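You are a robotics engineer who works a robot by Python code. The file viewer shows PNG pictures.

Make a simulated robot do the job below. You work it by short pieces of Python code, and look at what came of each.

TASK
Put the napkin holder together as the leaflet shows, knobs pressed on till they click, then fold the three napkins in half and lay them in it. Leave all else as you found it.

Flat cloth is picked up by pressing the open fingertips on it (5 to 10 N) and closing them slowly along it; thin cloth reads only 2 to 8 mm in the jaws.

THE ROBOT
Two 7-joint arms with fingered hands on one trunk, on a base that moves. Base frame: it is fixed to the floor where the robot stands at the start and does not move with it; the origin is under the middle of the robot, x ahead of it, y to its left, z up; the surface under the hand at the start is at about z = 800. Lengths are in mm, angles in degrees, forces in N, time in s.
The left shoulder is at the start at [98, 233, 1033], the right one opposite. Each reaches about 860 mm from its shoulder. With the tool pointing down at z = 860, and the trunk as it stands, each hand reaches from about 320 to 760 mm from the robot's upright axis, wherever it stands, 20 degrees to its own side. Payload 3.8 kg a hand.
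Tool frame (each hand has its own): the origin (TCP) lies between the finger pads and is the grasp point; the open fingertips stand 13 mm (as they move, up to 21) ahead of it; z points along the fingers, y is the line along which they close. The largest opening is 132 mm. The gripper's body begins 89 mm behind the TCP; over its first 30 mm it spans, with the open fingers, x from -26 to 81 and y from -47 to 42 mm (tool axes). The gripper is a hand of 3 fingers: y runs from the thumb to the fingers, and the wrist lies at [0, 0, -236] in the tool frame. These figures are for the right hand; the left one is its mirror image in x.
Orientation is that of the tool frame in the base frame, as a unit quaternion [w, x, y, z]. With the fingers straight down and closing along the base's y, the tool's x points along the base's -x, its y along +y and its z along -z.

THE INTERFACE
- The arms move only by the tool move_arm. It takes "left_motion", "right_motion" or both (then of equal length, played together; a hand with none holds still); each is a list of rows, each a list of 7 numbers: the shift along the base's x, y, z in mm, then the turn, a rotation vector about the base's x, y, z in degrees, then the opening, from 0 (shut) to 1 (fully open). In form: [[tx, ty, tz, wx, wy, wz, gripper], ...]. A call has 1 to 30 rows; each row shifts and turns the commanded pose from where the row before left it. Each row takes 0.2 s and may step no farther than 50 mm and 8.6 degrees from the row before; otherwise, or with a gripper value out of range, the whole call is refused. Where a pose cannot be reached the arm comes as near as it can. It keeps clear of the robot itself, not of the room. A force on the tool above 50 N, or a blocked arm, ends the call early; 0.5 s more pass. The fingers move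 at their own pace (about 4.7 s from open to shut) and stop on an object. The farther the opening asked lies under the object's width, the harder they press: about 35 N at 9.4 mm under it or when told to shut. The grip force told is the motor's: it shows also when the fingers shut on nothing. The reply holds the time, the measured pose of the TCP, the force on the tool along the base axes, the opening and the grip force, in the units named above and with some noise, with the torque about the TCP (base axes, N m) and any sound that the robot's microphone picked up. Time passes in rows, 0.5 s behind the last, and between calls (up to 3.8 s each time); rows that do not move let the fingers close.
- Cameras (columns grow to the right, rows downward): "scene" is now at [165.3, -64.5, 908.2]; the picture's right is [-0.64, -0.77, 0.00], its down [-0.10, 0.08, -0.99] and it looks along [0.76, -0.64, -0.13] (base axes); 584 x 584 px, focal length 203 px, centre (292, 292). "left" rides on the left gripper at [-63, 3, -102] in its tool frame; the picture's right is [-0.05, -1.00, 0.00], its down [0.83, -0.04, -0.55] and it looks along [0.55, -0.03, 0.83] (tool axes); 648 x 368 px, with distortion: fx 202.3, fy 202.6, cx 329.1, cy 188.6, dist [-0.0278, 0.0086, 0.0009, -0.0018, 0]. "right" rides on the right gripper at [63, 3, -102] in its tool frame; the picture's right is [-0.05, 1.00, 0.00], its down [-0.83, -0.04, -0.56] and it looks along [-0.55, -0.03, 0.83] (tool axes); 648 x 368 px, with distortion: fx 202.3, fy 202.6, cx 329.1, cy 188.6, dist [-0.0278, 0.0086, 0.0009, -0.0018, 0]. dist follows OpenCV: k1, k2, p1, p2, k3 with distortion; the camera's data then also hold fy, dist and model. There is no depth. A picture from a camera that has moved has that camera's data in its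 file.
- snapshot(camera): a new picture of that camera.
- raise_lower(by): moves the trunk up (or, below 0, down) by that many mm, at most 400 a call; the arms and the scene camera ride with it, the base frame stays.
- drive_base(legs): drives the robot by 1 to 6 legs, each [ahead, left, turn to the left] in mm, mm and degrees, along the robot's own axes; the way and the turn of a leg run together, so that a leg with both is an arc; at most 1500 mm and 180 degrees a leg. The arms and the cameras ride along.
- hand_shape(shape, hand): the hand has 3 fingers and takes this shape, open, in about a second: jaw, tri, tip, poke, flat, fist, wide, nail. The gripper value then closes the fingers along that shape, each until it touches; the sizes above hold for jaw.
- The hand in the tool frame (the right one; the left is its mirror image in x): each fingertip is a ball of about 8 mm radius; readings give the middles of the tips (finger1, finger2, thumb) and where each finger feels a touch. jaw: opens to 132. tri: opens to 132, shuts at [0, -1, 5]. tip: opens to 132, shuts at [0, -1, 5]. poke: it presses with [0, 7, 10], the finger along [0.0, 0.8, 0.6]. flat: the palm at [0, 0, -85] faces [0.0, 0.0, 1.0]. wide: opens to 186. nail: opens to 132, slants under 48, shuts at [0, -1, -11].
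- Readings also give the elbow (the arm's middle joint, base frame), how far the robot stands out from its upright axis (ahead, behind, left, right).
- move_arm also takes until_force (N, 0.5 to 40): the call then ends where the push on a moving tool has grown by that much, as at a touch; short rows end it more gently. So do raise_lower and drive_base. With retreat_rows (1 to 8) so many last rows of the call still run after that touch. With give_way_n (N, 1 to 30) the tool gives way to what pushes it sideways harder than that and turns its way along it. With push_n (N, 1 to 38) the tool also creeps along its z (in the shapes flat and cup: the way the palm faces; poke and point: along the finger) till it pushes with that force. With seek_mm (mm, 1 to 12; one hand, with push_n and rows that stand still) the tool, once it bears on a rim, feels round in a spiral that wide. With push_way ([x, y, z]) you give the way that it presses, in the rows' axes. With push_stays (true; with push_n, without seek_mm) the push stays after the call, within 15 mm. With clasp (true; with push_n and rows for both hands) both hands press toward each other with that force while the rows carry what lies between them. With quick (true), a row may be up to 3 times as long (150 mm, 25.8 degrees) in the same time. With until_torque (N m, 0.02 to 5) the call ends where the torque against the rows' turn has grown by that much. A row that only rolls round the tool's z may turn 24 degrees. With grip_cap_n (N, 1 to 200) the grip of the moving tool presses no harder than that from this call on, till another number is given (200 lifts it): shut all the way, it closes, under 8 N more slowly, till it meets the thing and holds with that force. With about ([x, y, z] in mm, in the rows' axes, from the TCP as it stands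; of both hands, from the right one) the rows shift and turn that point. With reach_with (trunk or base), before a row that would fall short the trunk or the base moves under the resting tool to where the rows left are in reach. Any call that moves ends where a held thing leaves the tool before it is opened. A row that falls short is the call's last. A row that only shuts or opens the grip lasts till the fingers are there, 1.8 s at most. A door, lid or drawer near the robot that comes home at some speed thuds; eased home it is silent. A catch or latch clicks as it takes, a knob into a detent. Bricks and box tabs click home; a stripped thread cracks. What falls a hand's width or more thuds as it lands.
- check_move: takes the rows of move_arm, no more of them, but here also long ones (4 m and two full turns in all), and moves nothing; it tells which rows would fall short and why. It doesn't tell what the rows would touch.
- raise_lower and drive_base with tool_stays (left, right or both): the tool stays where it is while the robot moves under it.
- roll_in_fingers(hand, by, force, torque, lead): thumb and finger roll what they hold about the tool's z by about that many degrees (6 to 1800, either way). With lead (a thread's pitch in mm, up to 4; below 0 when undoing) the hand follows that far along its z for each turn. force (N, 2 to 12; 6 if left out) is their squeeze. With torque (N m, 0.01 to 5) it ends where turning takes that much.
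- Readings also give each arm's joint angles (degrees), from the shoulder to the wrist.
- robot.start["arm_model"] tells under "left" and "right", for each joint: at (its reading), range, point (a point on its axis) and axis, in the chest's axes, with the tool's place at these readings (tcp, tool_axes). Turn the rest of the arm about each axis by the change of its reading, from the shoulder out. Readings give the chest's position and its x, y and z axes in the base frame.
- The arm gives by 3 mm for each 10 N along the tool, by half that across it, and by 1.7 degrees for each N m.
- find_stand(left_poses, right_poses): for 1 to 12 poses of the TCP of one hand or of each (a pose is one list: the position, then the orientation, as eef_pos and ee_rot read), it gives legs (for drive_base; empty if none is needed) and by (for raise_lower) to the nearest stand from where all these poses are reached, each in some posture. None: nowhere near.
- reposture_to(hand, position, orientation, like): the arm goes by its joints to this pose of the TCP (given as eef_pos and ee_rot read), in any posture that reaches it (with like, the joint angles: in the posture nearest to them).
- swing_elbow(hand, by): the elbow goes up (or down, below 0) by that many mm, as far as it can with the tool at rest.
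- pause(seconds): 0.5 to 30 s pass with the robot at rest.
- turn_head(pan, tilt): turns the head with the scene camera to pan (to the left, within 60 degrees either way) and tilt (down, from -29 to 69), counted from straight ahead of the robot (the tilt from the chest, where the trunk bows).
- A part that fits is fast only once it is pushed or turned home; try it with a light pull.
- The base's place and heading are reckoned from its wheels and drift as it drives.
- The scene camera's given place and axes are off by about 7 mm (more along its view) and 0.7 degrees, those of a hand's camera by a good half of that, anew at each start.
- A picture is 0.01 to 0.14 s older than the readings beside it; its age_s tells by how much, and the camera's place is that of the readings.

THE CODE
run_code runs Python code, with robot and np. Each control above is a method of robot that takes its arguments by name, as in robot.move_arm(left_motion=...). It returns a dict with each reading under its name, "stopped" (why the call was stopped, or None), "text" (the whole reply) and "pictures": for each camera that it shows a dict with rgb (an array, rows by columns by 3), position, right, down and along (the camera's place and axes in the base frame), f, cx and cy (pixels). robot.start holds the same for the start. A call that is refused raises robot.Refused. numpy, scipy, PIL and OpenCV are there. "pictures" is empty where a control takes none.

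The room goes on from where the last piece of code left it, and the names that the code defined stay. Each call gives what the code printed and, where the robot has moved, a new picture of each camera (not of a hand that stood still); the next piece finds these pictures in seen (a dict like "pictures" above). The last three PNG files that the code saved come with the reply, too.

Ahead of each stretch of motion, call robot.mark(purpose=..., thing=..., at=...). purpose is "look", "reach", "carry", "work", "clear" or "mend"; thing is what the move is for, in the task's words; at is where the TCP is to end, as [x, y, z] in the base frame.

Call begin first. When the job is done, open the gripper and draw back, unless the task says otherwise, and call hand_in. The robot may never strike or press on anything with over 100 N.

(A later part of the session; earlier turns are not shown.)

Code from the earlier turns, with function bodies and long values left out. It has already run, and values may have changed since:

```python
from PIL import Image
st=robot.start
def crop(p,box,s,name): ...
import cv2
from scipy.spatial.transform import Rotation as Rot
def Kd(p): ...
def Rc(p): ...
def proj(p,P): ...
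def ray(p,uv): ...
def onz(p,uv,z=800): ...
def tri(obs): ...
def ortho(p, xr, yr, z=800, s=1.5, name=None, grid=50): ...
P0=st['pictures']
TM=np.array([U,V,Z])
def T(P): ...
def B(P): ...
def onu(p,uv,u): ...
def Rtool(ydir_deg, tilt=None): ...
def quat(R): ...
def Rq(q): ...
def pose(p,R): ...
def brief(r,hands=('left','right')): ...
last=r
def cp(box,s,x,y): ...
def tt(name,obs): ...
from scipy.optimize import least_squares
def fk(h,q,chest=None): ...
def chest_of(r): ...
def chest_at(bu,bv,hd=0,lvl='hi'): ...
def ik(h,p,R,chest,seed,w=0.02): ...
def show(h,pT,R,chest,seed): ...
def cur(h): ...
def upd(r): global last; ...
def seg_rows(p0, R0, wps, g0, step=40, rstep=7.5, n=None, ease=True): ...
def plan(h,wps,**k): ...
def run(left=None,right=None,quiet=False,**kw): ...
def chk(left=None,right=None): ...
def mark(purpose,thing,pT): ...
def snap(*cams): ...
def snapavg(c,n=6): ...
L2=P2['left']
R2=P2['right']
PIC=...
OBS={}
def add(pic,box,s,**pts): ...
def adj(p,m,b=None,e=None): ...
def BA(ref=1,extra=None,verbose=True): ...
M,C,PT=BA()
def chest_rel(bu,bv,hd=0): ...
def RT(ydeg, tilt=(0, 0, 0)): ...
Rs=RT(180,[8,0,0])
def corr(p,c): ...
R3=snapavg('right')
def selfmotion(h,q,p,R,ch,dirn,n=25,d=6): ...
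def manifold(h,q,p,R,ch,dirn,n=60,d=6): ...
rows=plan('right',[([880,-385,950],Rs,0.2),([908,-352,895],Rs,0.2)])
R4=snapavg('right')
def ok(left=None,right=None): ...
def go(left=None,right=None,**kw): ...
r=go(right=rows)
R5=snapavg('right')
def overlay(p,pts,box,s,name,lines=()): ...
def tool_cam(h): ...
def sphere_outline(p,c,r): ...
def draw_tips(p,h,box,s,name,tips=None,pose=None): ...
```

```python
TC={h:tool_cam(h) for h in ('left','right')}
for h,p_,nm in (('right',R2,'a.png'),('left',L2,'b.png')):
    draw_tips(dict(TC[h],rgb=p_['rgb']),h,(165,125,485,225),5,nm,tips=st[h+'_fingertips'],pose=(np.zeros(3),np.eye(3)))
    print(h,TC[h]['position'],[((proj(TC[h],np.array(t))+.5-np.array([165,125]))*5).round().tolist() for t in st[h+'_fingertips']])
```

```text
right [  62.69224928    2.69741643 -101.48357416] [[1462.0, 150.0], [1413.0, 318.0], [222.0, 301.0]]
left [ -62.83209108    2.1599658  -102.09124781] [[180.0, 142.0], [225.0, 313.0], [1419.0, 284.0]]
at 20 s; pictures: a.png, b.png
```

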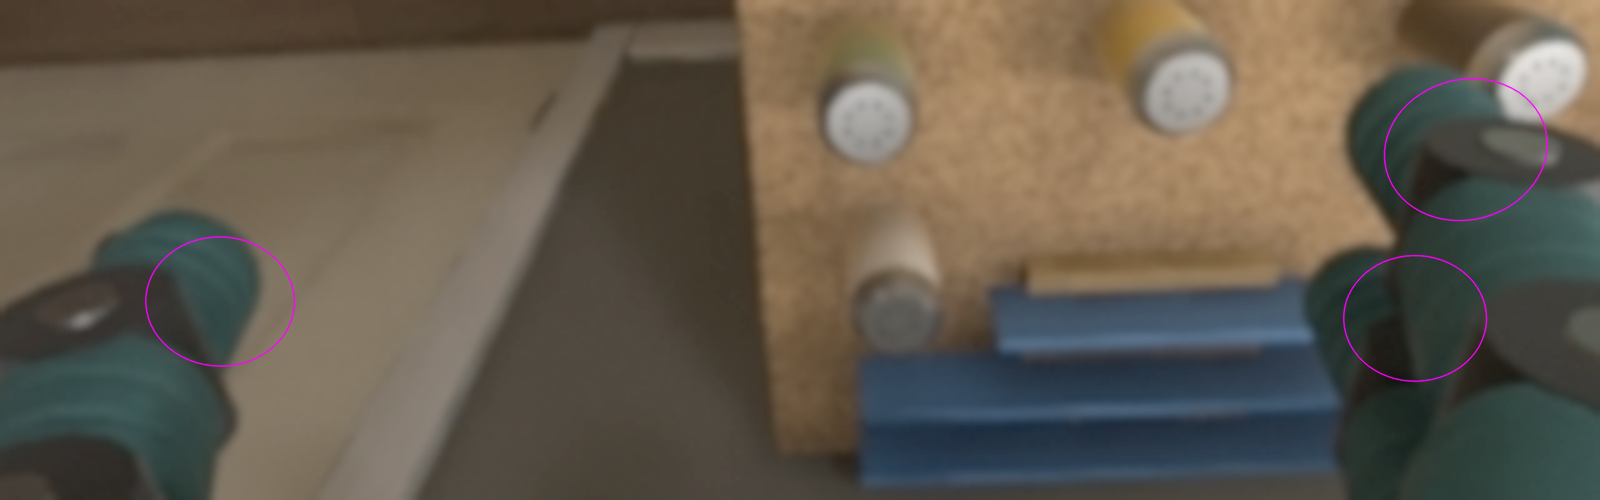

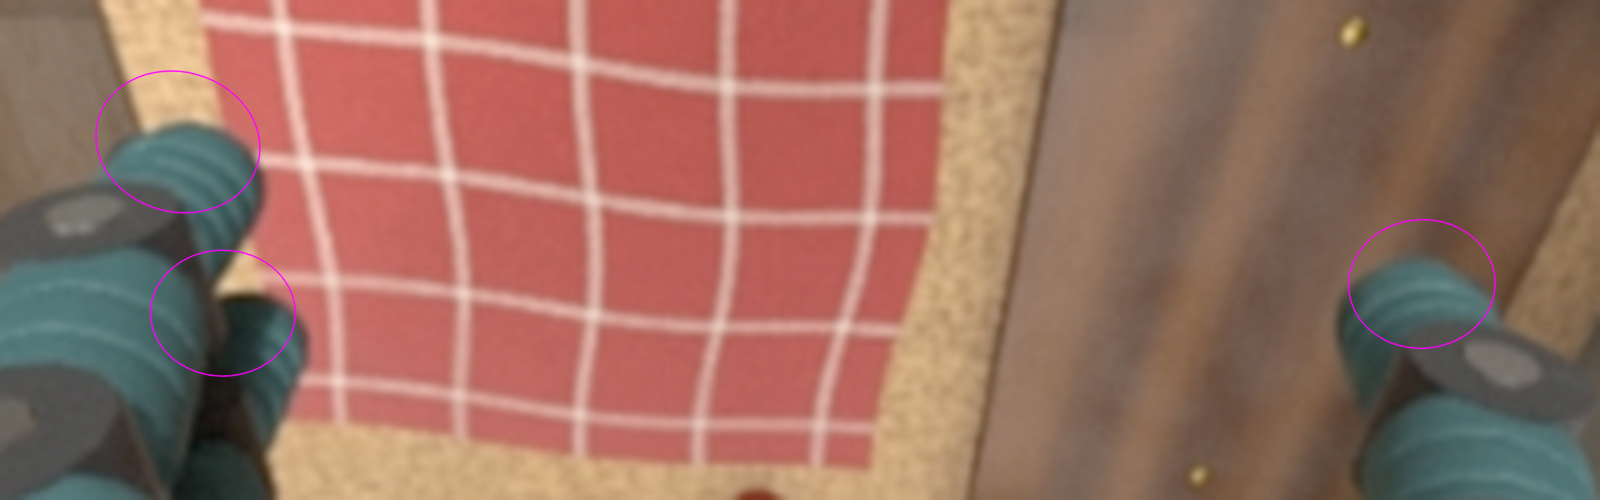

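```python
TIPOBS={'right':[],'left':[]}
for t,d_ in zip(st['right_fingertips'],[(-37,-14),(-37,-9),(-35,-25)]): TIPOBS['right'].append((np.array(t),proj(TC['right'],np.array(t))+np.array(d_)/5))
for t,d_ in zip(st['left_fingertips'],[(5,52),(11,45),(-11,38)]): TIPOBS['left'].append((np.array(t),proj(TC['left'],np.array(t))+np.array(d_)/5))
for t,uv in zip(last['right_fingertips'],[(973,245),(965,543),(335,422)]): TIPOBS['right'].append((np.array(t),np.array(cp((250,130),9,*uv))))
PIC.update(R3=(R3,'right',1),R4=(R4,'right',1),R5=(R5,'right',1))
add('R3',(130,30),3.5,white=(622,161),green=(1048,62),hM=(652,850),hP=(803,842),hH=(664,897),hS=(802,889),bBR=(580,822),bFR=(897,803),screwL=(757,998),sTR=(568,342),sTL=(645,686),mTR=(338,100),kTR=(180,119),kTL=(505,778),mTL=(583,772))
add('R4',(130,50),3,green=(556,310),yellow=(595,513),black=(606,645),white=(327,345),hM=(449,696),hH=(465,729),hP=(557,693),hS=(565,724),bBR=(393,678),bFR=(623,668),tBR=(24,148))
add('R2',(310,110),4.5,tBR=(48,476))
add('R5',(150,20),3.5,hM=(604,964),hH=(612,1012),hP=(782,958),hS=(773,1006),bBR=(515,936),screwL=(694,1100),sTR=(592,312),sTL=(630,795),mTL=(536,893),kTL=(435,895))
del OBS['kTL']['L2']
def BA(ref=1,verbose=True):
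    names=[k for k in OBS if len(OBS[k])>1]; cams=['scene','left','right']; stands=sorted({v[2] for v in PIC.values()}-{ref}); pics=list(PIC)
    X0=np.array([tri([(PIC[pc][0],uv) for pc,uv in OBS[k].items()])[0] for k in names])
    nb=len(stands);o1=18;o2=o1+3*nb;o3=o2+6*len(pics)
    byp={pc:([i for i,k in enumerate(names) if pc in OBS[k]]) for pc in pics}
    uvs={pc:np.array([OBS[names[i]][pc] for i in byp[pc]]) for pc in pics}
    def cam(x,pc):
        p,c,s=PIC[pc];i=cams.index(c);j=pics.index(pc)
        return adj(p,x[6*i:6*i+6],None if s==ref else x[o1+3*stands.index(s):][:3],x[o2+6*j:][:6])
    def f(x):
        X=x[o3:].reshape(-1,3);res=[]
        for pc in pics:
            if byp[pc]: res.append((proj(cam(x,pc),X[byp[pc]])-uvs[pc]).ravel()/0.4)
        res+= [x[:6]/[5,5,7,.6,.6,.6],x[6:12]/[2.5,2.5,3.5,.4,.4,.4],x[12:18]/[2.5,2.5,3.5,.4,.4,.4],x[o1:o2]/np.tile([10,10,1.],nb)]
        for j,pc in enumerate(pics): res.append(x[o2+6*j:][:6]/([.7,.7,.7,.08,.08,.08] if PIC[pc][1]=='scene' else [2,2,2,.25,.25,.25]))
        for h,i in (('left',1),('right',2)):
            res.append((proj(adj(TC[h],x[6*i:6*i+6]),np.array([a for a,b in TIPOBS[h]]))-np.array([b for a,b in TIPOBS[h]])).ravel()/0.6)
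        return np.concatenate(res)
    s=least_squares(f,np.r_[np.zeros(o3),X0.ravel()],loss='soft_l1',f_scale=2,max_nfev=25)
    x=s.x;X=x[o3:].reshape(-1,3)
    M={c:x[6*i:6*i+6] for i,c in enumerate(cams)};C={pc:cam(x,pc) for pc in pics}
    if verbose:
        print({c:np.round(v,2).tolist() for c,v in M.items()},np.round(x[o1:o2],2))
        for j,pc in enumerate(pics): print(pc,T(x[o2+6*j:][:3]),np.round(x[o2+6*j:][3:6]@TM.T,2))
        for k,Xi in zip(names,X): print(k,T(Xi),round(max(float(np.linalg.norm(proj(C[pc],Xi)-uv)) for pc,uv in OBS[k].items()),1),end='; ')
        print(np.round(s.fun[-18:]*.6,1))
    return M,C,dict(zip(names,X@TM.T))
M,C,PT=BA()
c5=corr(R5,'right')
print('board top edges',T(onz(c5,[cp((150,20),3.5,*q) for q in [(562,312),(592,312),(613,795),(630,795)]],857.5)))
```

```text
{'scene': [1.73, -2.75, 4.23, -0.3, -0.27, -0.49], 'left': [0.79, -5.46, -1.96, -0.09, -0.2, 0.34], 'right': [3.41, 3.1, -0.18, 0.5, 0.38, -0.32]} [-3.97 -2.81 -0.24]
S0 [0.2 0.2 0.1] [0.02 0.   0.01]
S1 [-0.2 -0.1 -0.5] [-0.01  0.06  0.02]
S2 [ 0.2 -0.2  0.5] [-0.01 -0.07 -0.01]
L2 [-1.7  1.6 -1.1] [-0.04  0.13 -0.06]
R2 [ 1.2 -0.6 -0.8] [ 0.12  0.2  -0.19]
R0 [-0.1 -0.7 -0.7] [ 0.11  0.16 -0.25]
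R3 [-1.1 -2.8  1.5] [ 0.01  0.04 -0.3 ]
R4 [-0.6  0.9 -0.4] [ 0.18 -0.03  0.07]
R5 [0.9 2.5 1.3] [-0.07  0.04  0.29]
screwL [881.6 337.1 811.7] 0.3; hS [839.3  40.7 836. ] 0.3; hP [839.3 -28.2 836. ] 0.3; hH [934.9  39.9 836.4] 0.6; hM [934.5 -29.6 836.2] 0.3; bFR [783.  -67.1 835.3] 1.1; bBR [974.2 -69.3 837.1] 0.7; FR_fl [784.8 107.5 862.9] 0.6; FR_fr [784.7  83.3 862.3] 0.6; FR_br [808.5  82.9 863.4] 0.7; FR_bl [809.4 109.3 862.7] 0.4; BL_fl [954.3 400.2 862.2] 0.4; BL_br [978.1 375.5 862.7] 0.0; FL_br [812.7 378.  862.7] 0.5; FL_fr [789.3 377.3 860.5] 0.5; BR_fl [950.1 105.7 864. ] 0.5; BR_br [974.4  81.9 863.4] 0.0; tBL [1017.9  409.9  807.2] 0.6; screwR [879.1 147.  812.2] 0.1; sTL [ 911.1 -219.7  858.4] 0.7; mTL [ 951.4 -155.2  857.6] 1.3; kTL [ 990.4 -157.3  859.1] 0.7; sTR [ 909.8 -376.9  858.8] 1.9; mTR [ 949.7 -441.6  859.9] 0.8; kTR [ 989.2 -441.7  859.2] 0.5; green [ 793.1 -435.4  877. ] 0.3; yellow [ 787.  -315.9  876.5] 0.4; black [ 788.  -183.2  876.2] 0.5; white [ 884.4 -425.1  875.4] 1.1; shFLt [ 891.9  217.8 1114. ] 0.6; shFLb [ 892.3  217.9 1100.6] 0.0; shFRt [ 887.2 -294.4 1114.8] 0.3; shFRb [ 891.4 -297.4 1102.2] 0.4; shBL [1024.9  215.8 1100.6] 0.3; shBR [1006.1 -294.8 1102. ] 0.4; tBR [1016.5 -488.3  804.9] 0.2; [ 0.6  0.  -0.6 -0.2  0.1  0.1 -0.4  0.   0.3 -0.7  0.   1.1  0.8 -2.1
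 -0.6  0.4  0.1  0.5]
board top edges [[ 914.7 -379.6  857.5]
 [ 909.2 -379.2  857.5]
 [ 916.7 -223.3  857.5]
 [ 911.2 -222.8  857.5]]
at 20 s; pictures: none, as the robot has not moved
```

```python
def onplane(p,uv,pt,n):
    r=ray(p,uv); t=((np.array(pt)-p['position'])@n)/(r@n); o=p['position']+r*t[:,None]
    return o[0] if np.ndim(uv)==1 else o
tcR=adj(TC['right'],M['right']); ex=np.array([1.,0,0])
print('thumb joints',onplane(tcR,[cp((150,20),3.5,133,700),cp((150,20),3.5,375,563)],[11,0,0],ex).round(1))
print('finger joints',onplane(tcR,[cp((150,20),3.5,1045,578),cp((150,20),3.5,852,460)],[23,0,0],ex).round(1))
def W(mm): return float(np.clip(mm/132,0,1))
def still(g,n=1): return [[0,0,0,0,0,0,float(g)] for i in range(n)]
r=go(right=plan('right',[([911.7,-348,872],Rs,W(20)),([911.7,-345,848],Rs,W(20))],step=15))
r=run(right=still(0,5),grip_cap_n=25); print(r['right_fingertips'])
```

```text
thumb joints [[ 11.  -49.9 -45.7]
 [ 11.  -31.5 -18.1]]
finger joints [[ 23.   44.3 -46.8]
 [ 23.   33.8 -16.9]]
t 21.7 stopped None base [292.0, -152.1, -20.5] chest [302.1, -153.3, 1146.9] out [650.0, 280.0, 610.0, 500.0] travel [-443.0, 39.0]
right T [ 911.7 -346.3  848. ] F [-0.6 -0.2 -0.3] tq [0.01, -0.1, -0.02] w 19.8 g 0.1 j [71.1, 54.1, -40.3, 68.2, -103.0, 92.3, 23.8] el [ 625.5 -467.  1062.8]
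  > right joints allow a turn about the tool's z of: [150.0, -190.0]
t 23.7 stopped None base [292.0, -152.1, -20.5] chest [302.1, -153.3, 1146.9] out [640.0, 280.0, 610.0, 500.0] travel [-443.0, 39.0]
right T [ 911.7 -346.3  848.1] F [-0.2 -0.2 -0.4] tq [0.02, -0.02, 0.0] w 3.2 g 24.9 j [71.1, 54.1, -40.3, 68.2, -103.0, 92.3, 23.8] el [ 625.5 -467.  1062.8]
  > left_mean force: [0.08, -0.04, -0.02]
  > right_mean force: [-0.18, -0.03, -0.12]
  > right_touch: [[11.1, 3.4, 4.1], [-11.7, 2.9, 4.0], [0.0, -3.0, 2.4]]
  > right joints allow a turn about the tool's z of: [150.0, -190.0]
[[12.2, 8.0, 4.9], [-11.1, 9.0, 4.9], [-0.7, -7.9, 2.6]]
at 24 s; pictures: scene, right
```

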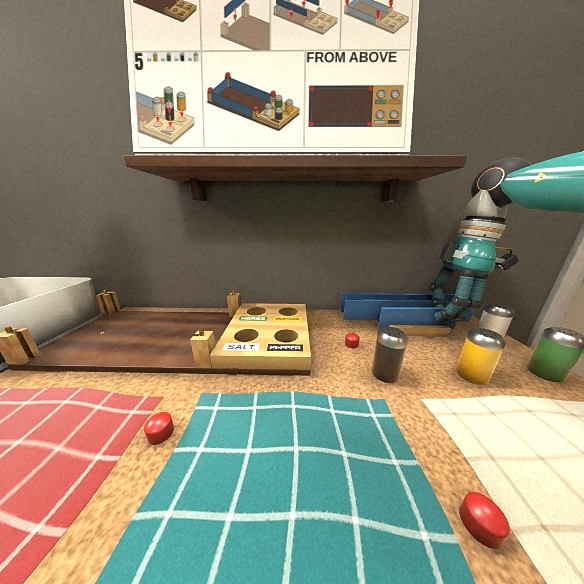

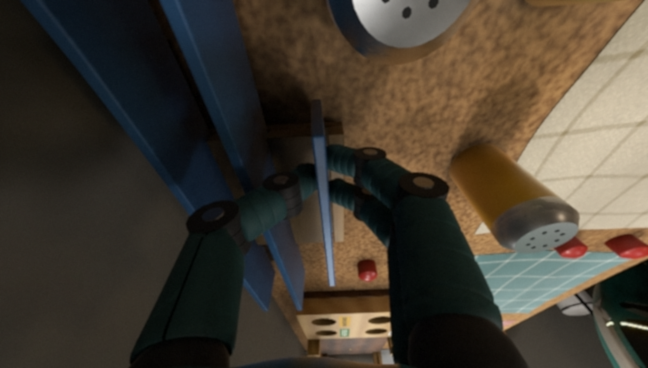

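```python
HO=np.array([730,20,950.])   # right TCP at the hand-over
mark('carry','end board',HO)
r=go(right=plan('right',[([911.7,-346,876],Rs,0)],step=10))
Rlh=RT(180,[-15,0,0])
rr=plan('right',[([895,-350,930],Rs,0),([800,-340,950],Rs,0),([740,-200,950],Rs,0),(HO,Rs,0)],step=42)
rl=plan('left',[(HO+[1,85,50],Rlh,W(26))],n=len(rr))
print(len(rr))
r=go(left=rl,right=rr)
```

```text
t 24.9 stopped None base [292.0, -152.1, -20.5] chest [302.1, -153.3, 1146.9] out [640.0, 280.0, 610.0, 500.0] travel [-443.0, 39.0]
right T [ 911.6 -345.3  875.3] F [-0.3 -0.2 -0.7] tq [0.02, -0.06, -0.02] w 3.4 g 24.4 j [72.9, 55.4, -39.6, 69.6, -101.8, 94.9, 25.5] el [ 627.8 -470.4 1075.2]
  > right_touch: [[11.1, 2.8, 3.8], [-12.1, 3.7, 3.8], [0.4, -2.6, 2.5]]
  > right joints allow a turn about the tool's z of: [150.0, -190.0]
14
t 28.2 stopped None base [292.0, -152.1, -20.5] chest [302.1, -153.3, 1146.9] out [470.0, 280.0, 540.0, 320.0] travel [-443.0, 39.0]
left T [ 730.6  104.5 1000.3] F [ 0.2  0.4 -0.1] tq [-0.06, 0.05, -0.01] w 26.4 g 0.1 j [101.6, 75.8, -69.8, 120.8, -71.3, 76.1, 66.8] el [ 595.4  432.3 1221.9]
right T [729.8  19.8 950.1] F [-0.1  0.1 -0.6] tq [-0.04, -0.03, -0.01] w 3.2 g 24.6 j [94.6, 28.9, -58.0, 101.9, -96.1, 96.4, 91.0] el [ 700.9 -302.3 1113.1]
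  > right_touch: [[11.0, 3.2, 3.7], [-11.9, 3.0, 4.0], [-0.4, -2.9, 4.0]]
  > left joints allow a turn about the tool's z of: [240.0, -110.0]
  > right joints allow a turn about the tool's z of: [80.0, -260.0]
at 28 s; pictures: scene, right, left
```

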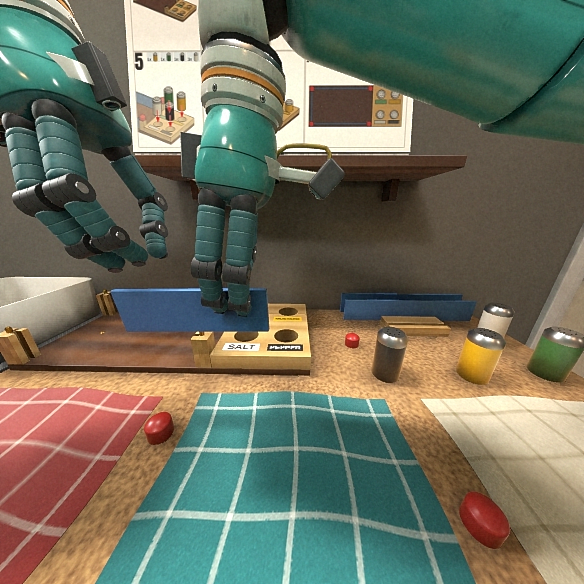

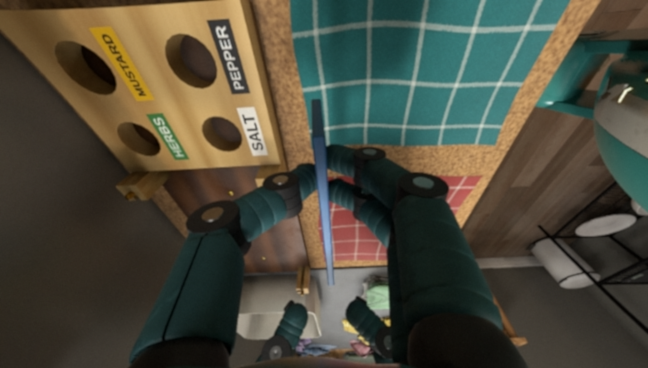

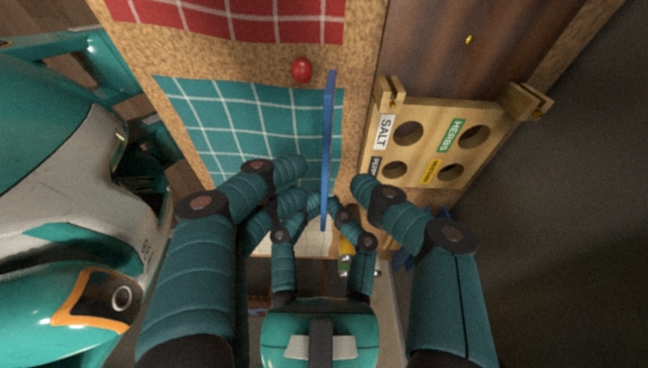

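```python
L6=snapavg('left');R6=snapavg('right');S6=snapavg('scene')
crop(L6,(250,50,420,250),6,'a.png'); crop(R6,(260,80,400,300),5.5,'b.png')
draw_tips(corr(L6,'left'),'left',(250,130,400,240),8,'c.png')
```

```text
at 28 s; pictures: a.png, b.png, c.png
```

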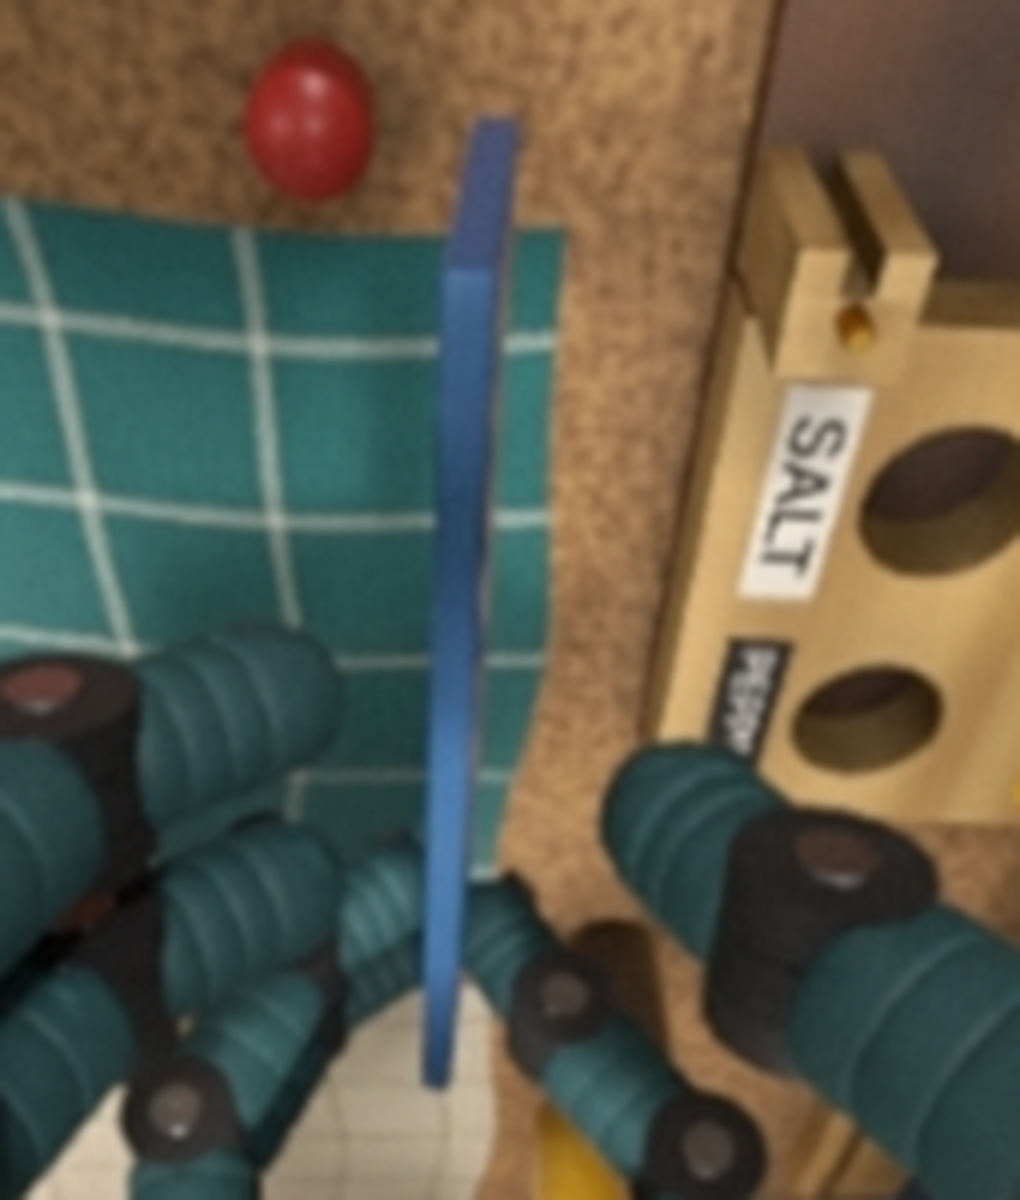

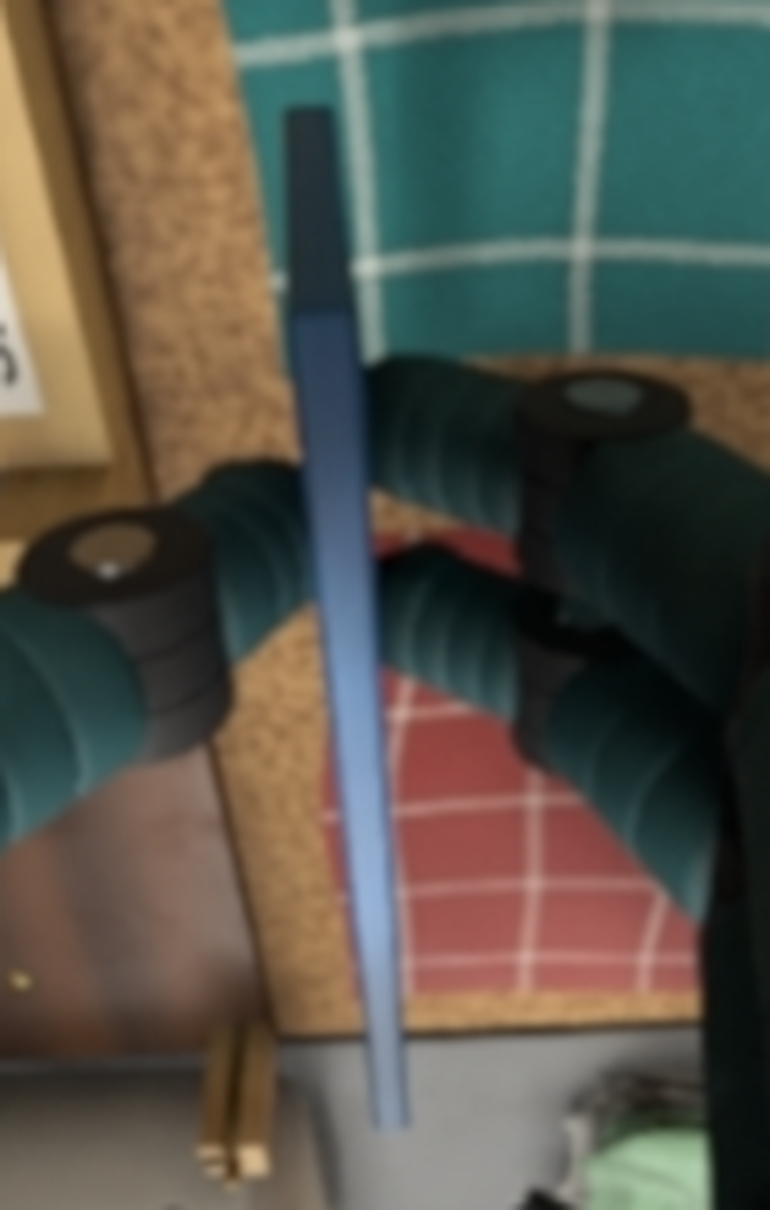

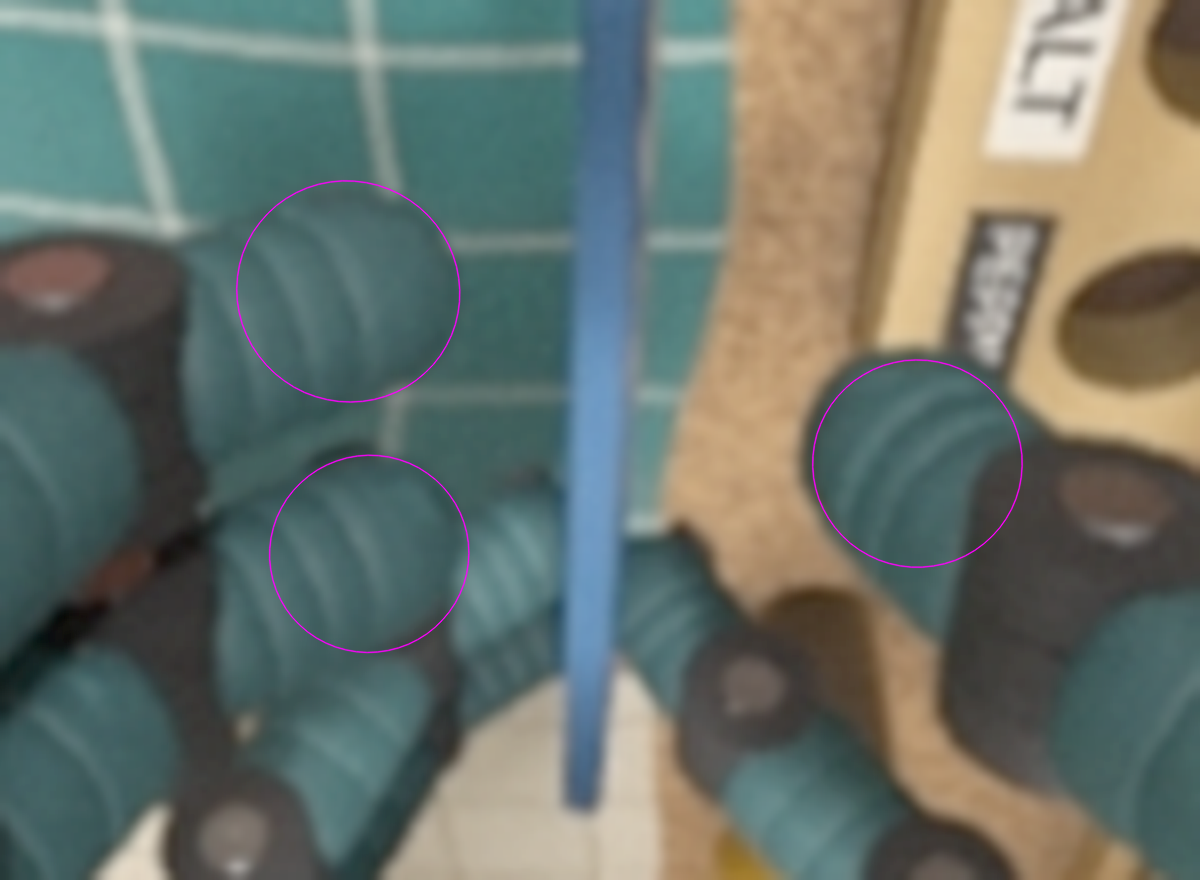

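```python
def fit_board(cam,obs,L,H,c0,R0):
    # board axes (table frame): x = normal, y = length, z = up ; obs: list of (local pt, uv)
    loc=np.array([o[0] for o in obs],float)*[1,L/2,H/2];uv=np.array([o[1] for o in obs])
    def f(x):
        R=Rot.from_rotvec(np.radians(x[3:])).as_matrix()@R0
        return np.r_[(proj(cam,B(x[:3]+loc@R.T))-uv).ravel()/.4,(x[:3]-c0)/8,x[3:]/6]
    s=least_squares(f,np.r_[c0,0,0,0]);x=s.x
    return x[:3],Rot.from_rotvec(np.radians(x[3:])).as_matrix()@R0,np.round(x[3:],2),np.round(s.fun[:-6]*.4,1)
bl=(250,50);br=(260,80)
for H in (48,50):
    o=fit_board(corr(L6,'left'),[((0,1,-1),cp(bl,6,497,118)),((0,1,1),cp(bl,6,468,270)),((0,-1,1),cp(bl,6,435,1088))],157,H,np.array([730,65,935.]),np.eye(3));print('L',o[0].round(1),o[2:])
    o=fit_board(corr(R6,'right'),[((0,-1,-1),cp(br,5.5,308,107)),((0,-1,1),cp(br,5.5,324,313)),((0,1,1),cp(br,5.5,392,1128))],157,H,np.array([730,65,935.]),np.eye(3));print('R',o[0].round(1),o[2:])
crop(S6,(100,275,290,345),8,'a.png')
```

```text
L [728.3  62.4 934.9] (array([-1.72, -3.41, -0.97]), array([-0., -0.,  0.,  0.,  0.,  0.]))
R [731.4  64.  936.9] (array([-1.38, -3.48, -1.06]), array([ 0.,  0., -0., -0.,  0., -0.]))
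L [728.4  61.5 932.9] (array([-2.17, -3.34, -0.95]), array([-0., -0.,  0.,  0.,  0.,  0.]))
R [731.6  65.  935. ] (array([-0.96, -3.48, -1.05]), array([ 0.,  0., -0., -0.,  0.,  0.]))
at 28 s; pictures: a.png
```

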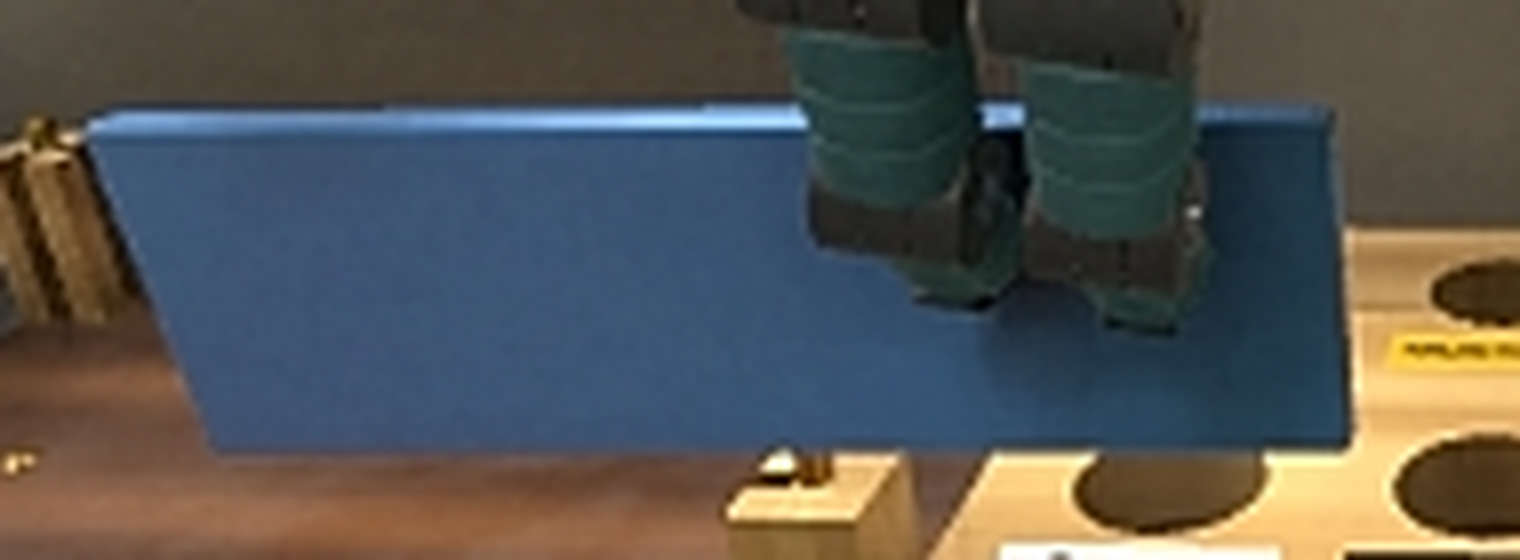

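```python
mark('reach','end board',[727.5,86,948])
r=go(left=plan('left',[([727.8,92,970],Rlh,W(20)),([727.5,86,948],Rlh,W(20))],step=18))
r=run(left=still(0,5),grip_cap_n=25)
mark('clear','end board',[780,-200,990])
r=run(right=still(W(22),3))
```

```text
t 29.6 stopped None base [292.0, -152.1, -20.5] chest [302.2, -153.3, 1146.8] out [470.0, 280.0, 530.0, 320.0] travel [-443.0, 39.0]
left T [727.8  86.1 947.5] F [-0.3  0.2  0.2] tq [-0.04, -0.02, 0.0] w 19.4 g 0.0 j [96.9, 71.5, -72.8, 122.3, -79.1, 71.1, 70.1] el [ 612.   422.3 1196.9]
  > right_touch: [[11.1, 2.2, 4.1], [-12.8, 2.3, 3.5], [0.3, -2.9, 3.6]]
  > left joints allow a turn about the tool's z of: [240.0, -100.0]
t 31.6 stopped None base [292.0, -152.1, -20.5] chest [302.1, -153.4, 1146.8] out [460.0, 280.0, 530.0, 320.0] travel [-443.0, 39.0]
left T [727.8  86.  947.7] F [-0.1 -0.   0.3] tq [-0.02, 0.0, -0.01] w 2.7 g 24.5 j [96.9, 71.5, -72.7, 122.3, -79.1, 71.2, 70.1] el [ 612.   422.3 1196.9]
  > left_mean force: [-0.13, 0.12, 0.25]
  > left_touch: [[-10.9, 2.0, 4.6], [11.1, 1.9, 4.1], [0.3, -4.7, 4.2]]
  > right_mean force: [-0.05, 0.17, -0.44]
  > right_touch: [[11.9, 2.8, 4.4], [-11.4, 3.4, 4.0], [0.7, -3.4, 3.8]]
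  > left joints allow a turn about the tool's z of: [240.0, -100.0]
t 33.2 stopped None base [292.0, -152.1, -20.5] chest [302.1, -153.3, 1146.8] out [470.0, 280.0, 530.0, 320.0] travel [-443.0, 39.0]
right T [729.8  19.6 950.1] F [-0.   0.1 -0.4] tq [-0.01, -0.02, 0.0] w 21.7 g 0.0 j [94.8, 28.8, -58.1, 101.7, -96.0, 96.7, 91.1] el [ 701.3 -301.  1113.9]
  > left_mean force: [-0.08, 0.21, 0.22]
  > left_touch: [[-10.7, 1.9, 4.0], [12.2, 2.7, 4.3], [0.5, -4.0, 3.9]]
  > right_mean force: [-0.08, 0.0, -0.17]
  > right joints allow a turn about the tool's z of: [80.0, -260.0]
at 33 s; pictures: scene, right, left
```

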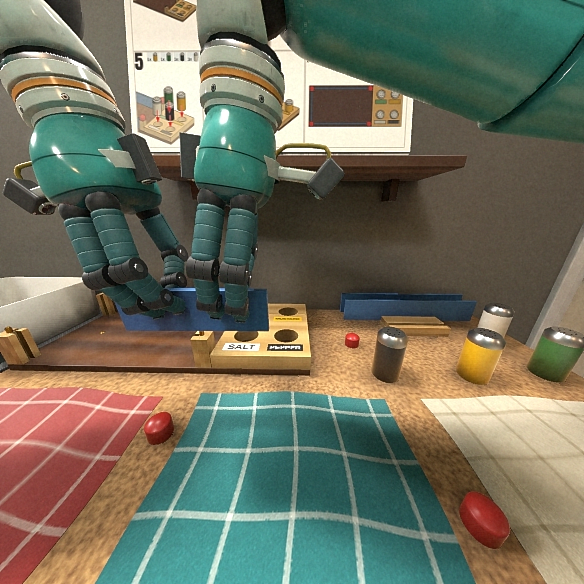

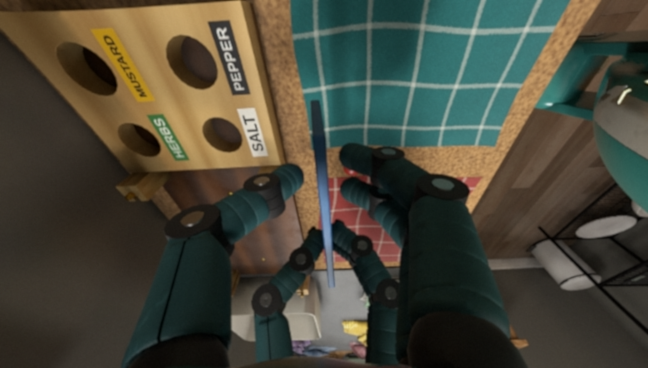

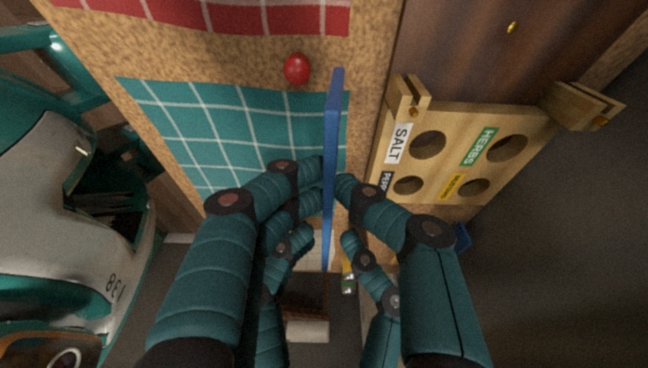

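```python
L7=snapavg('left');R7=snapavg('right'); pose7=cur('left')
def strip(p,box,s,name,gam=0.75):
    im=np.array(Image.fromarray(p['rgb']).crop(box).resize((int((box[2]-box[0])*s),int((box[3]-box[1])*s)),Image.BICUBIC))
    Image.fromarray((255*(im/255.)**gam).astype(np.uint8)).save(name)
strip(L7,(295,55,375,285),6,'a.png'); strip(R7,(285,85,365,300),6,'b.png'); strip(L7,(360,55,648,215),5,'c.png')
```

```text
at 33 s; pictures: a.png, b.png, c.png
```

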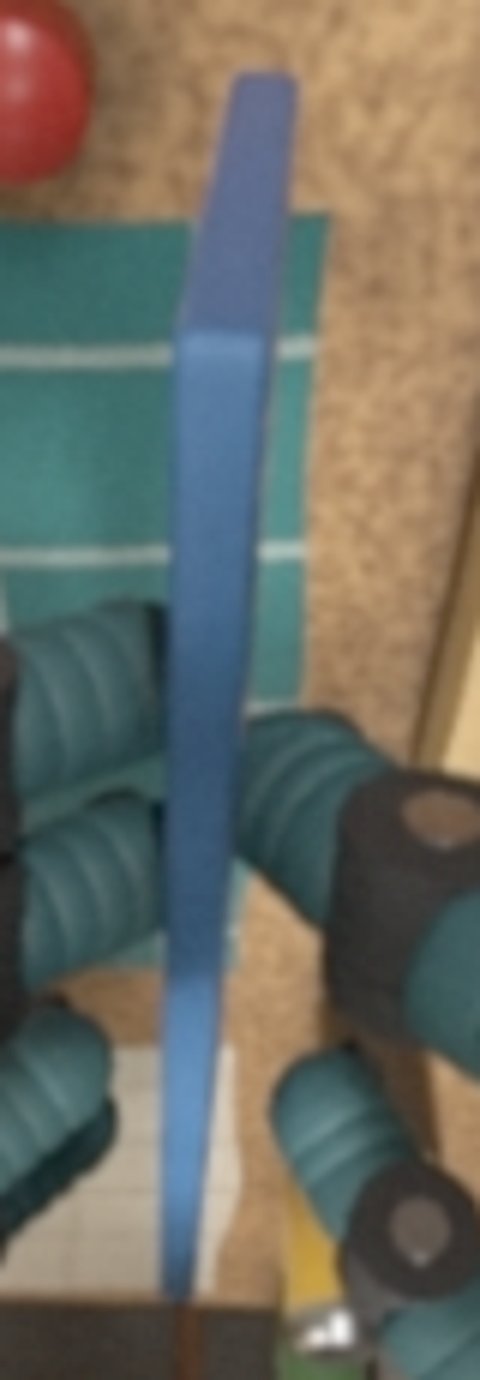

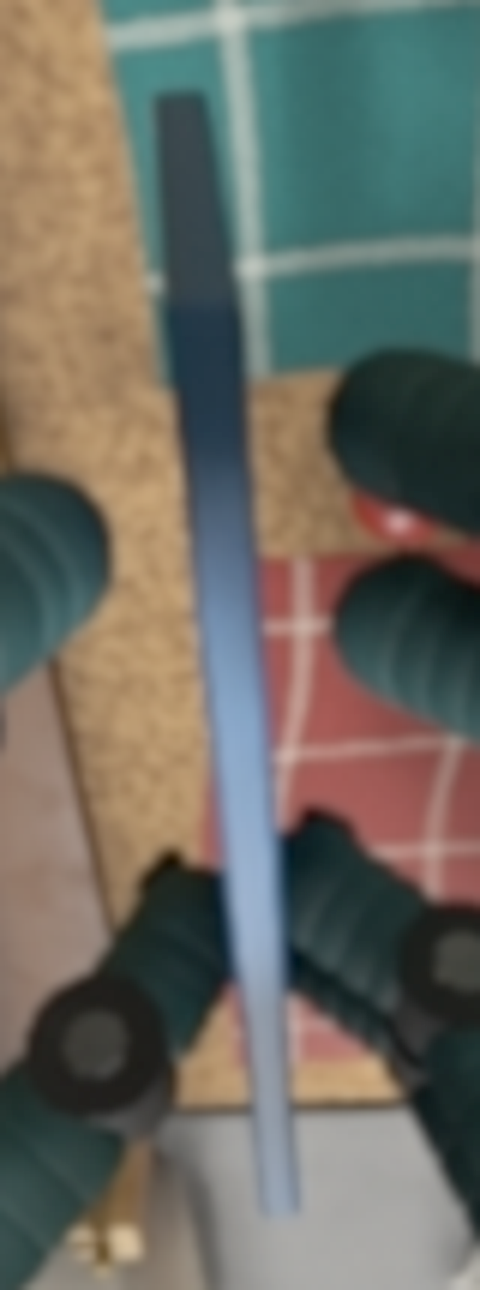

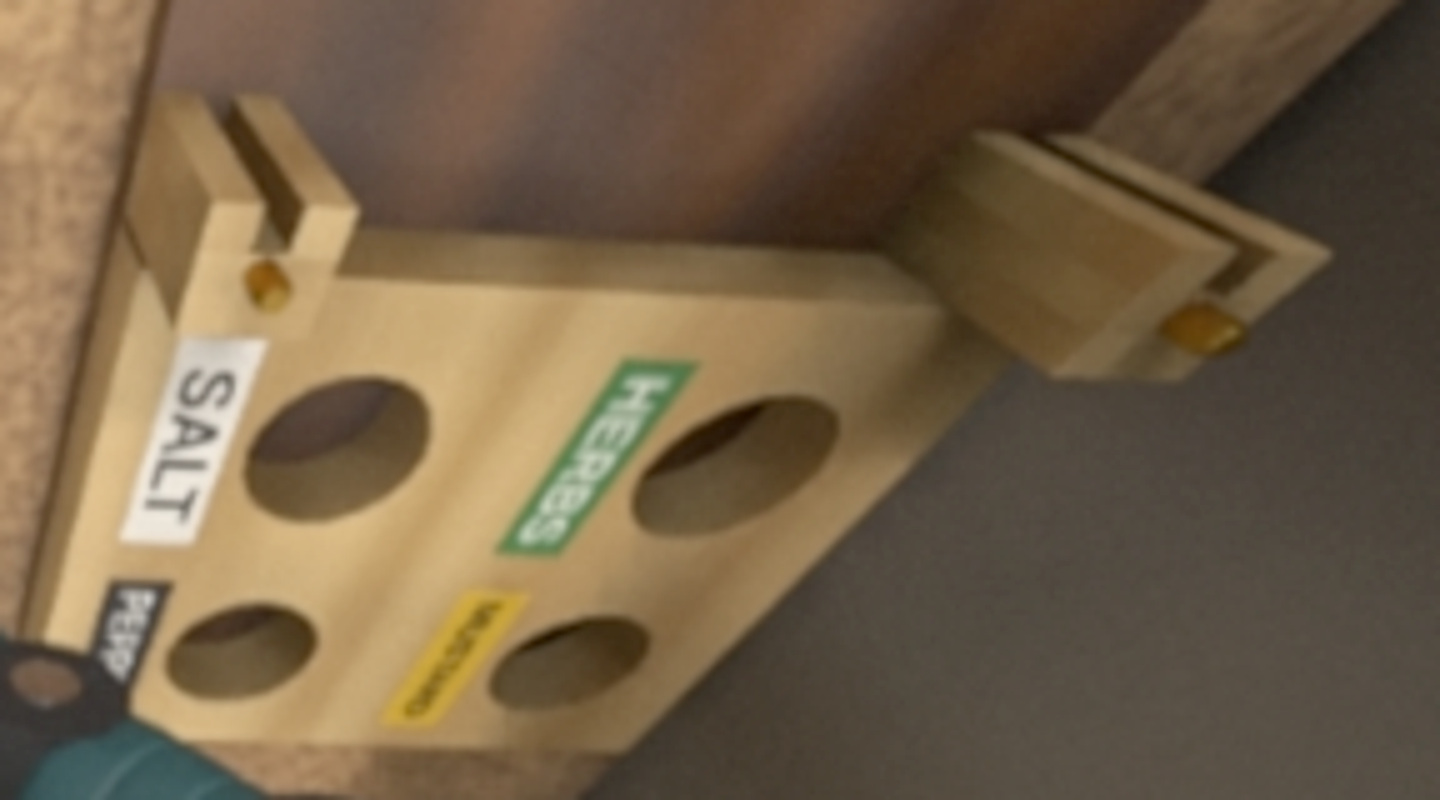

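```python
bl=(295,55);br=(285,85)
for H in (46,48,50):
    o=fit_board(corr(L7,'left'),[((0,1,-1),cp(bl,6,266,73)),((0,1,1),cp(bl,6,222,330)),((0,-1,1),cp(bl,6,177,1300))],157,H,np.array([728,63,935.]),np.eye(3));print(H,'L',o[0].round(1),o[2])
    o2=fit_board(corr(R7,'right'),[((0,-1,-1),cp(br,6,180,93)),((0,-1,1),cp(br,6,202,305)),((0,1,1),cp(br,6,279,1215))],157,H,np.array([730,65,935.]),np.eye(3));print(H,'R',o2[0].round(1),o2[2])
cs=corr(S6,'scene'); bs=(100,275)
X=T(onu(cs,[cp(bs,8,*q) for q in [(88,131),(1335,128)]],727.0)); Y=T(onu(cs,[cp(bs,8,*q) for q in [(213,452),(1353,447)]],730)); print(X,Y)
bx=(360,55)
print('FR post',T(onz(corr(L7,'left'),[cp(bx,5,*q) for q in [(210,202),(263,203),(305,206),(359,207),(250,252),(290,254)]],862.7)))
print('BR post',T(onz(corr(L7,'left'),[cp(bx,5,*q) for q in [(1188,245),(1240,248),(1275,250),(1333,254),(1055,377),(1183,380)]],862.7)))
print('holes',T(onz(corr(L7,'left'),[cp(bx,5,*q) for q in [(246,462),(430,432),(372,376),(305,521)]],836.2)))
```

```text
46 L [728.6  63.6 937.7] [-0.86 -4.38 -0.81]
46 R [731.8  63.2 939.2] [-1.05 -4.25 -0.96]
48 L [728.7  62.7 935.9] [-1.26 -4.33 -0.8 ]
48 R [731.9  64.1 937.3] [-0.62 -4.25 -0.94]
50 L [728.7  61.9 934.2] [-1.63 -4.28 -0.79]
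50 R [732.   65.  935.4] [-0.2  -4.24 -0.93]
[[727.  145.4 955.8]
 [727.  -13.3 957.6]] [[730.  145.3 907.1]
 [730.  -13.6 909.6]]
FR post [[785.3 106.4 862.7]
 [793.9 106.6 862.7]
 [800.9 106.4 862.7]
 [809.8 106.6 862.7]
 [794.4  98.3 862.7]
 [801.3  98.3 862.7]]
BR post [[950.4 105.3 862.7]
 [959.3 105.  862.7]
 [965.3 104.7 862.7]
 [975.2 104.2 862.7]
 [951.9  80.4 862.7]
 [975.8  80.5 862.7]]
holes [[820.1  35.5 836.2]
 [859.3  45.4 836.2]
 [840.2  59.2 836.2]
 [840.2  18.4 836.2]]
at 33 s; pictures: none, as the robot has not moved
```

```python
for z in (870,880,890,900,910):
    print(z,T(onz(C['S2'],[cp((0,275),5,100,134),cp((0,275),5,400,37)],z)).tolist(),T(onz(C['L2'],[cp((370,60),8,500,25),cp((370,60),8,1400,100)],z)).tolist())
o=fit_board(corr(L7,'left'),[((0,1,-1),cp(bl,6,266,73)),((0,1,1),cp(bl,6,222,330)),((0,-1,1),cp(bl,6,177,1300))],157,47.5,np.array([728,63,935.]),np.eye(3))
def inhand(c,Rb,pose): # board pose (table frame) -> tool frame
    p,R=pose; return R.T@(B(c)-p), R.T@TM.T@Rb
def tool_for(c,Rb,ih):
    R=TM.T@Rb@ih[1].T; return (B(c)-R@ih[0])@TM.T, R
def Rzd(a): return Rot.from_euler('z',a,degrees=True).as_matrix()
ih=inhand(o[0],o[1],pose7); print(ih[0])
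YAW=-0.7
pe,Re=tool_for([883.7,388.75,903],Rzd(90+YAW),ih); print(pe,T(Re.T*100))
rl=plan('left',[([790,250,965],Rot.from_euler('z',50,degrees=True).as_matrix()@Rlh,0),(pe+[-8,-10,25],Re,0),(pe,Re,0)],n=18)
Rm=RT(180,[0,-6,0])
rr=plan('right',[([732,5,985],Rs,W(22)),([760,-200,985],Rs,W(20)),([820,-370,965],Rm,W(20)),([925,-378,930],Rm,W(20)),([947,-375,895],Rm,W(20))],n=18)
chk(left=rl,right=rr)
```

```text
870 [[898.0, 495.2, 870.0], [1024.8, 502.9, 870.0]] [[821.5, 429.5, 870.0], [952.9, 427.8, 870.0]]
880 [[875.1, 461.4, 880.0], [993.9, 468.6, 880.0]] [[817.1, 429.5, 880.0], [943.5, 427.9, 880.0]]
890 [[852.1, 427.6, 890.0], [962.9, 434.3, 890.0]] [[812.8, 429.5, 890.0], [934.1, 428.0, 890.0]]
900 [[829.1, 393.8, 900.0], [931.9, 400.1, 900.0]] [[808.4, 429.6, 900.0], [924.7, 428.1, 900.0]]
910 [[806.2, 360.0, 910.0], [901.0, 365.8, 910.0]] [[804.1, 429.6, 910.0], [915.3, 428.2, 910.0]]
[19.46434637 -1.39917511 17.10811778]
[860.67165015 388.73691238 914.96666606] [[ 97.1  -0.1  24.1]
 [ -2.  -99.7   7.7]
 [ 24.   -8.  -96.7]]
every row is in reach
left fingertips at the last pose, as now bent (base frame): [[929.0, 61.0, 908.0], [951.0, 52.0, 914.0], [945.0, 72.0, 912.0]]
right fingertips at the last pose, as now bent (base frame): [[735.0, -687.0, 888.0], [743.0, -664.0, 888.0], [774.0, -689.0, 893.0]]
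at 33 s; pictures: scene
```

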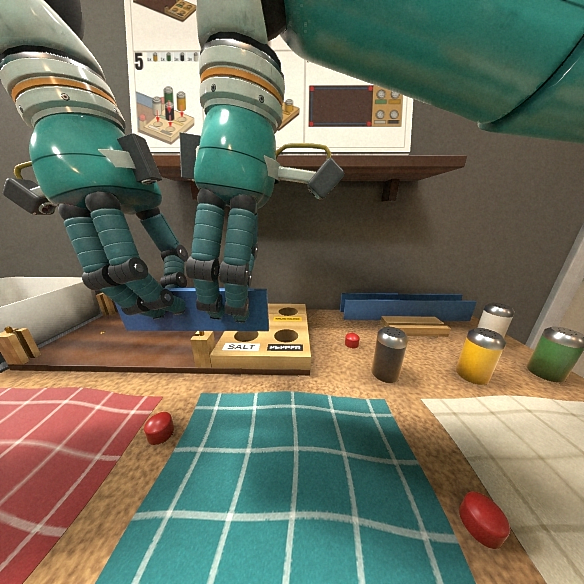

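```python
rl=still(0,2)+plan('left',[([790,250,965],Rot.from_euler('z',50,degrees=True).as_matrix()@Rlh,0),(pe+[-8,-10,25],Re,0),(pe,Re,0)],n=16)
rr=plan('right',[([731,12,978],Rs,W(22))],n=2)+seg_rows(B([731,12,978]),Rs,[(B(a),b,c) for a,b,c in [([760,-200,985],Rs,W(20)),([820,-370,965],Rm,W(20)),([925,-378,930],Rm,W(20)),([947,-375,895],Rm,W(20))]],W(22),n=16)
print(max(np.linalg.norm(x[:3]) for x in rl+rr),max(np.linalg.norm(x[3:6]) for x in rl+rr))
mark('carry','end board',pe)
r=go(left=rl,right=rr)
L8=snapavg('left');pose8=cur('left')
strip(L8,(250,40,410,330),4.5,'a.png')
```

```text
36.52597104330604 6.374798376388503
t 37.3 stopped None base [292.0, -152.1, -20.5] chest [301.8, -153.2, 1147.3] out [680.0, 280.0, 600.0, 500.0] travel [-443.0, 39.0]
left T [861.1 388.4 915. ] F [ 0.4  0.4 -0.2] tq [-0.03, 0.08, -0.03] w 2.7 g 25.0 j [87.1, 90.4, -78.2, 92.5, -81.5, 63.0, 111.1] el [ 522.1  486.  1204.1]
right T [ 947.7 -374.8  895.8] F [ 0.1 -0.4  0.1] tq [0.07, 0.0, 0.0] w 20.9 g 0.0 j [80.9, 57.6, -50.8, 66.0, -103.8, 89.5, 24.1] el [ 638.  -466.5 1110.1]
  > left_touch: [[-11.4, 1.7, 4.2], [11.6, 2.5, 2.8], [0.4, -5.0, 4.4]]
  > left joints allow a turn about the tool's z of: [280.0, -60.0]
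  > right joints allow a turn about the tool's z of: [150.0, -190.0]
at 37 s; pictures: scene, right, left, a.png
```

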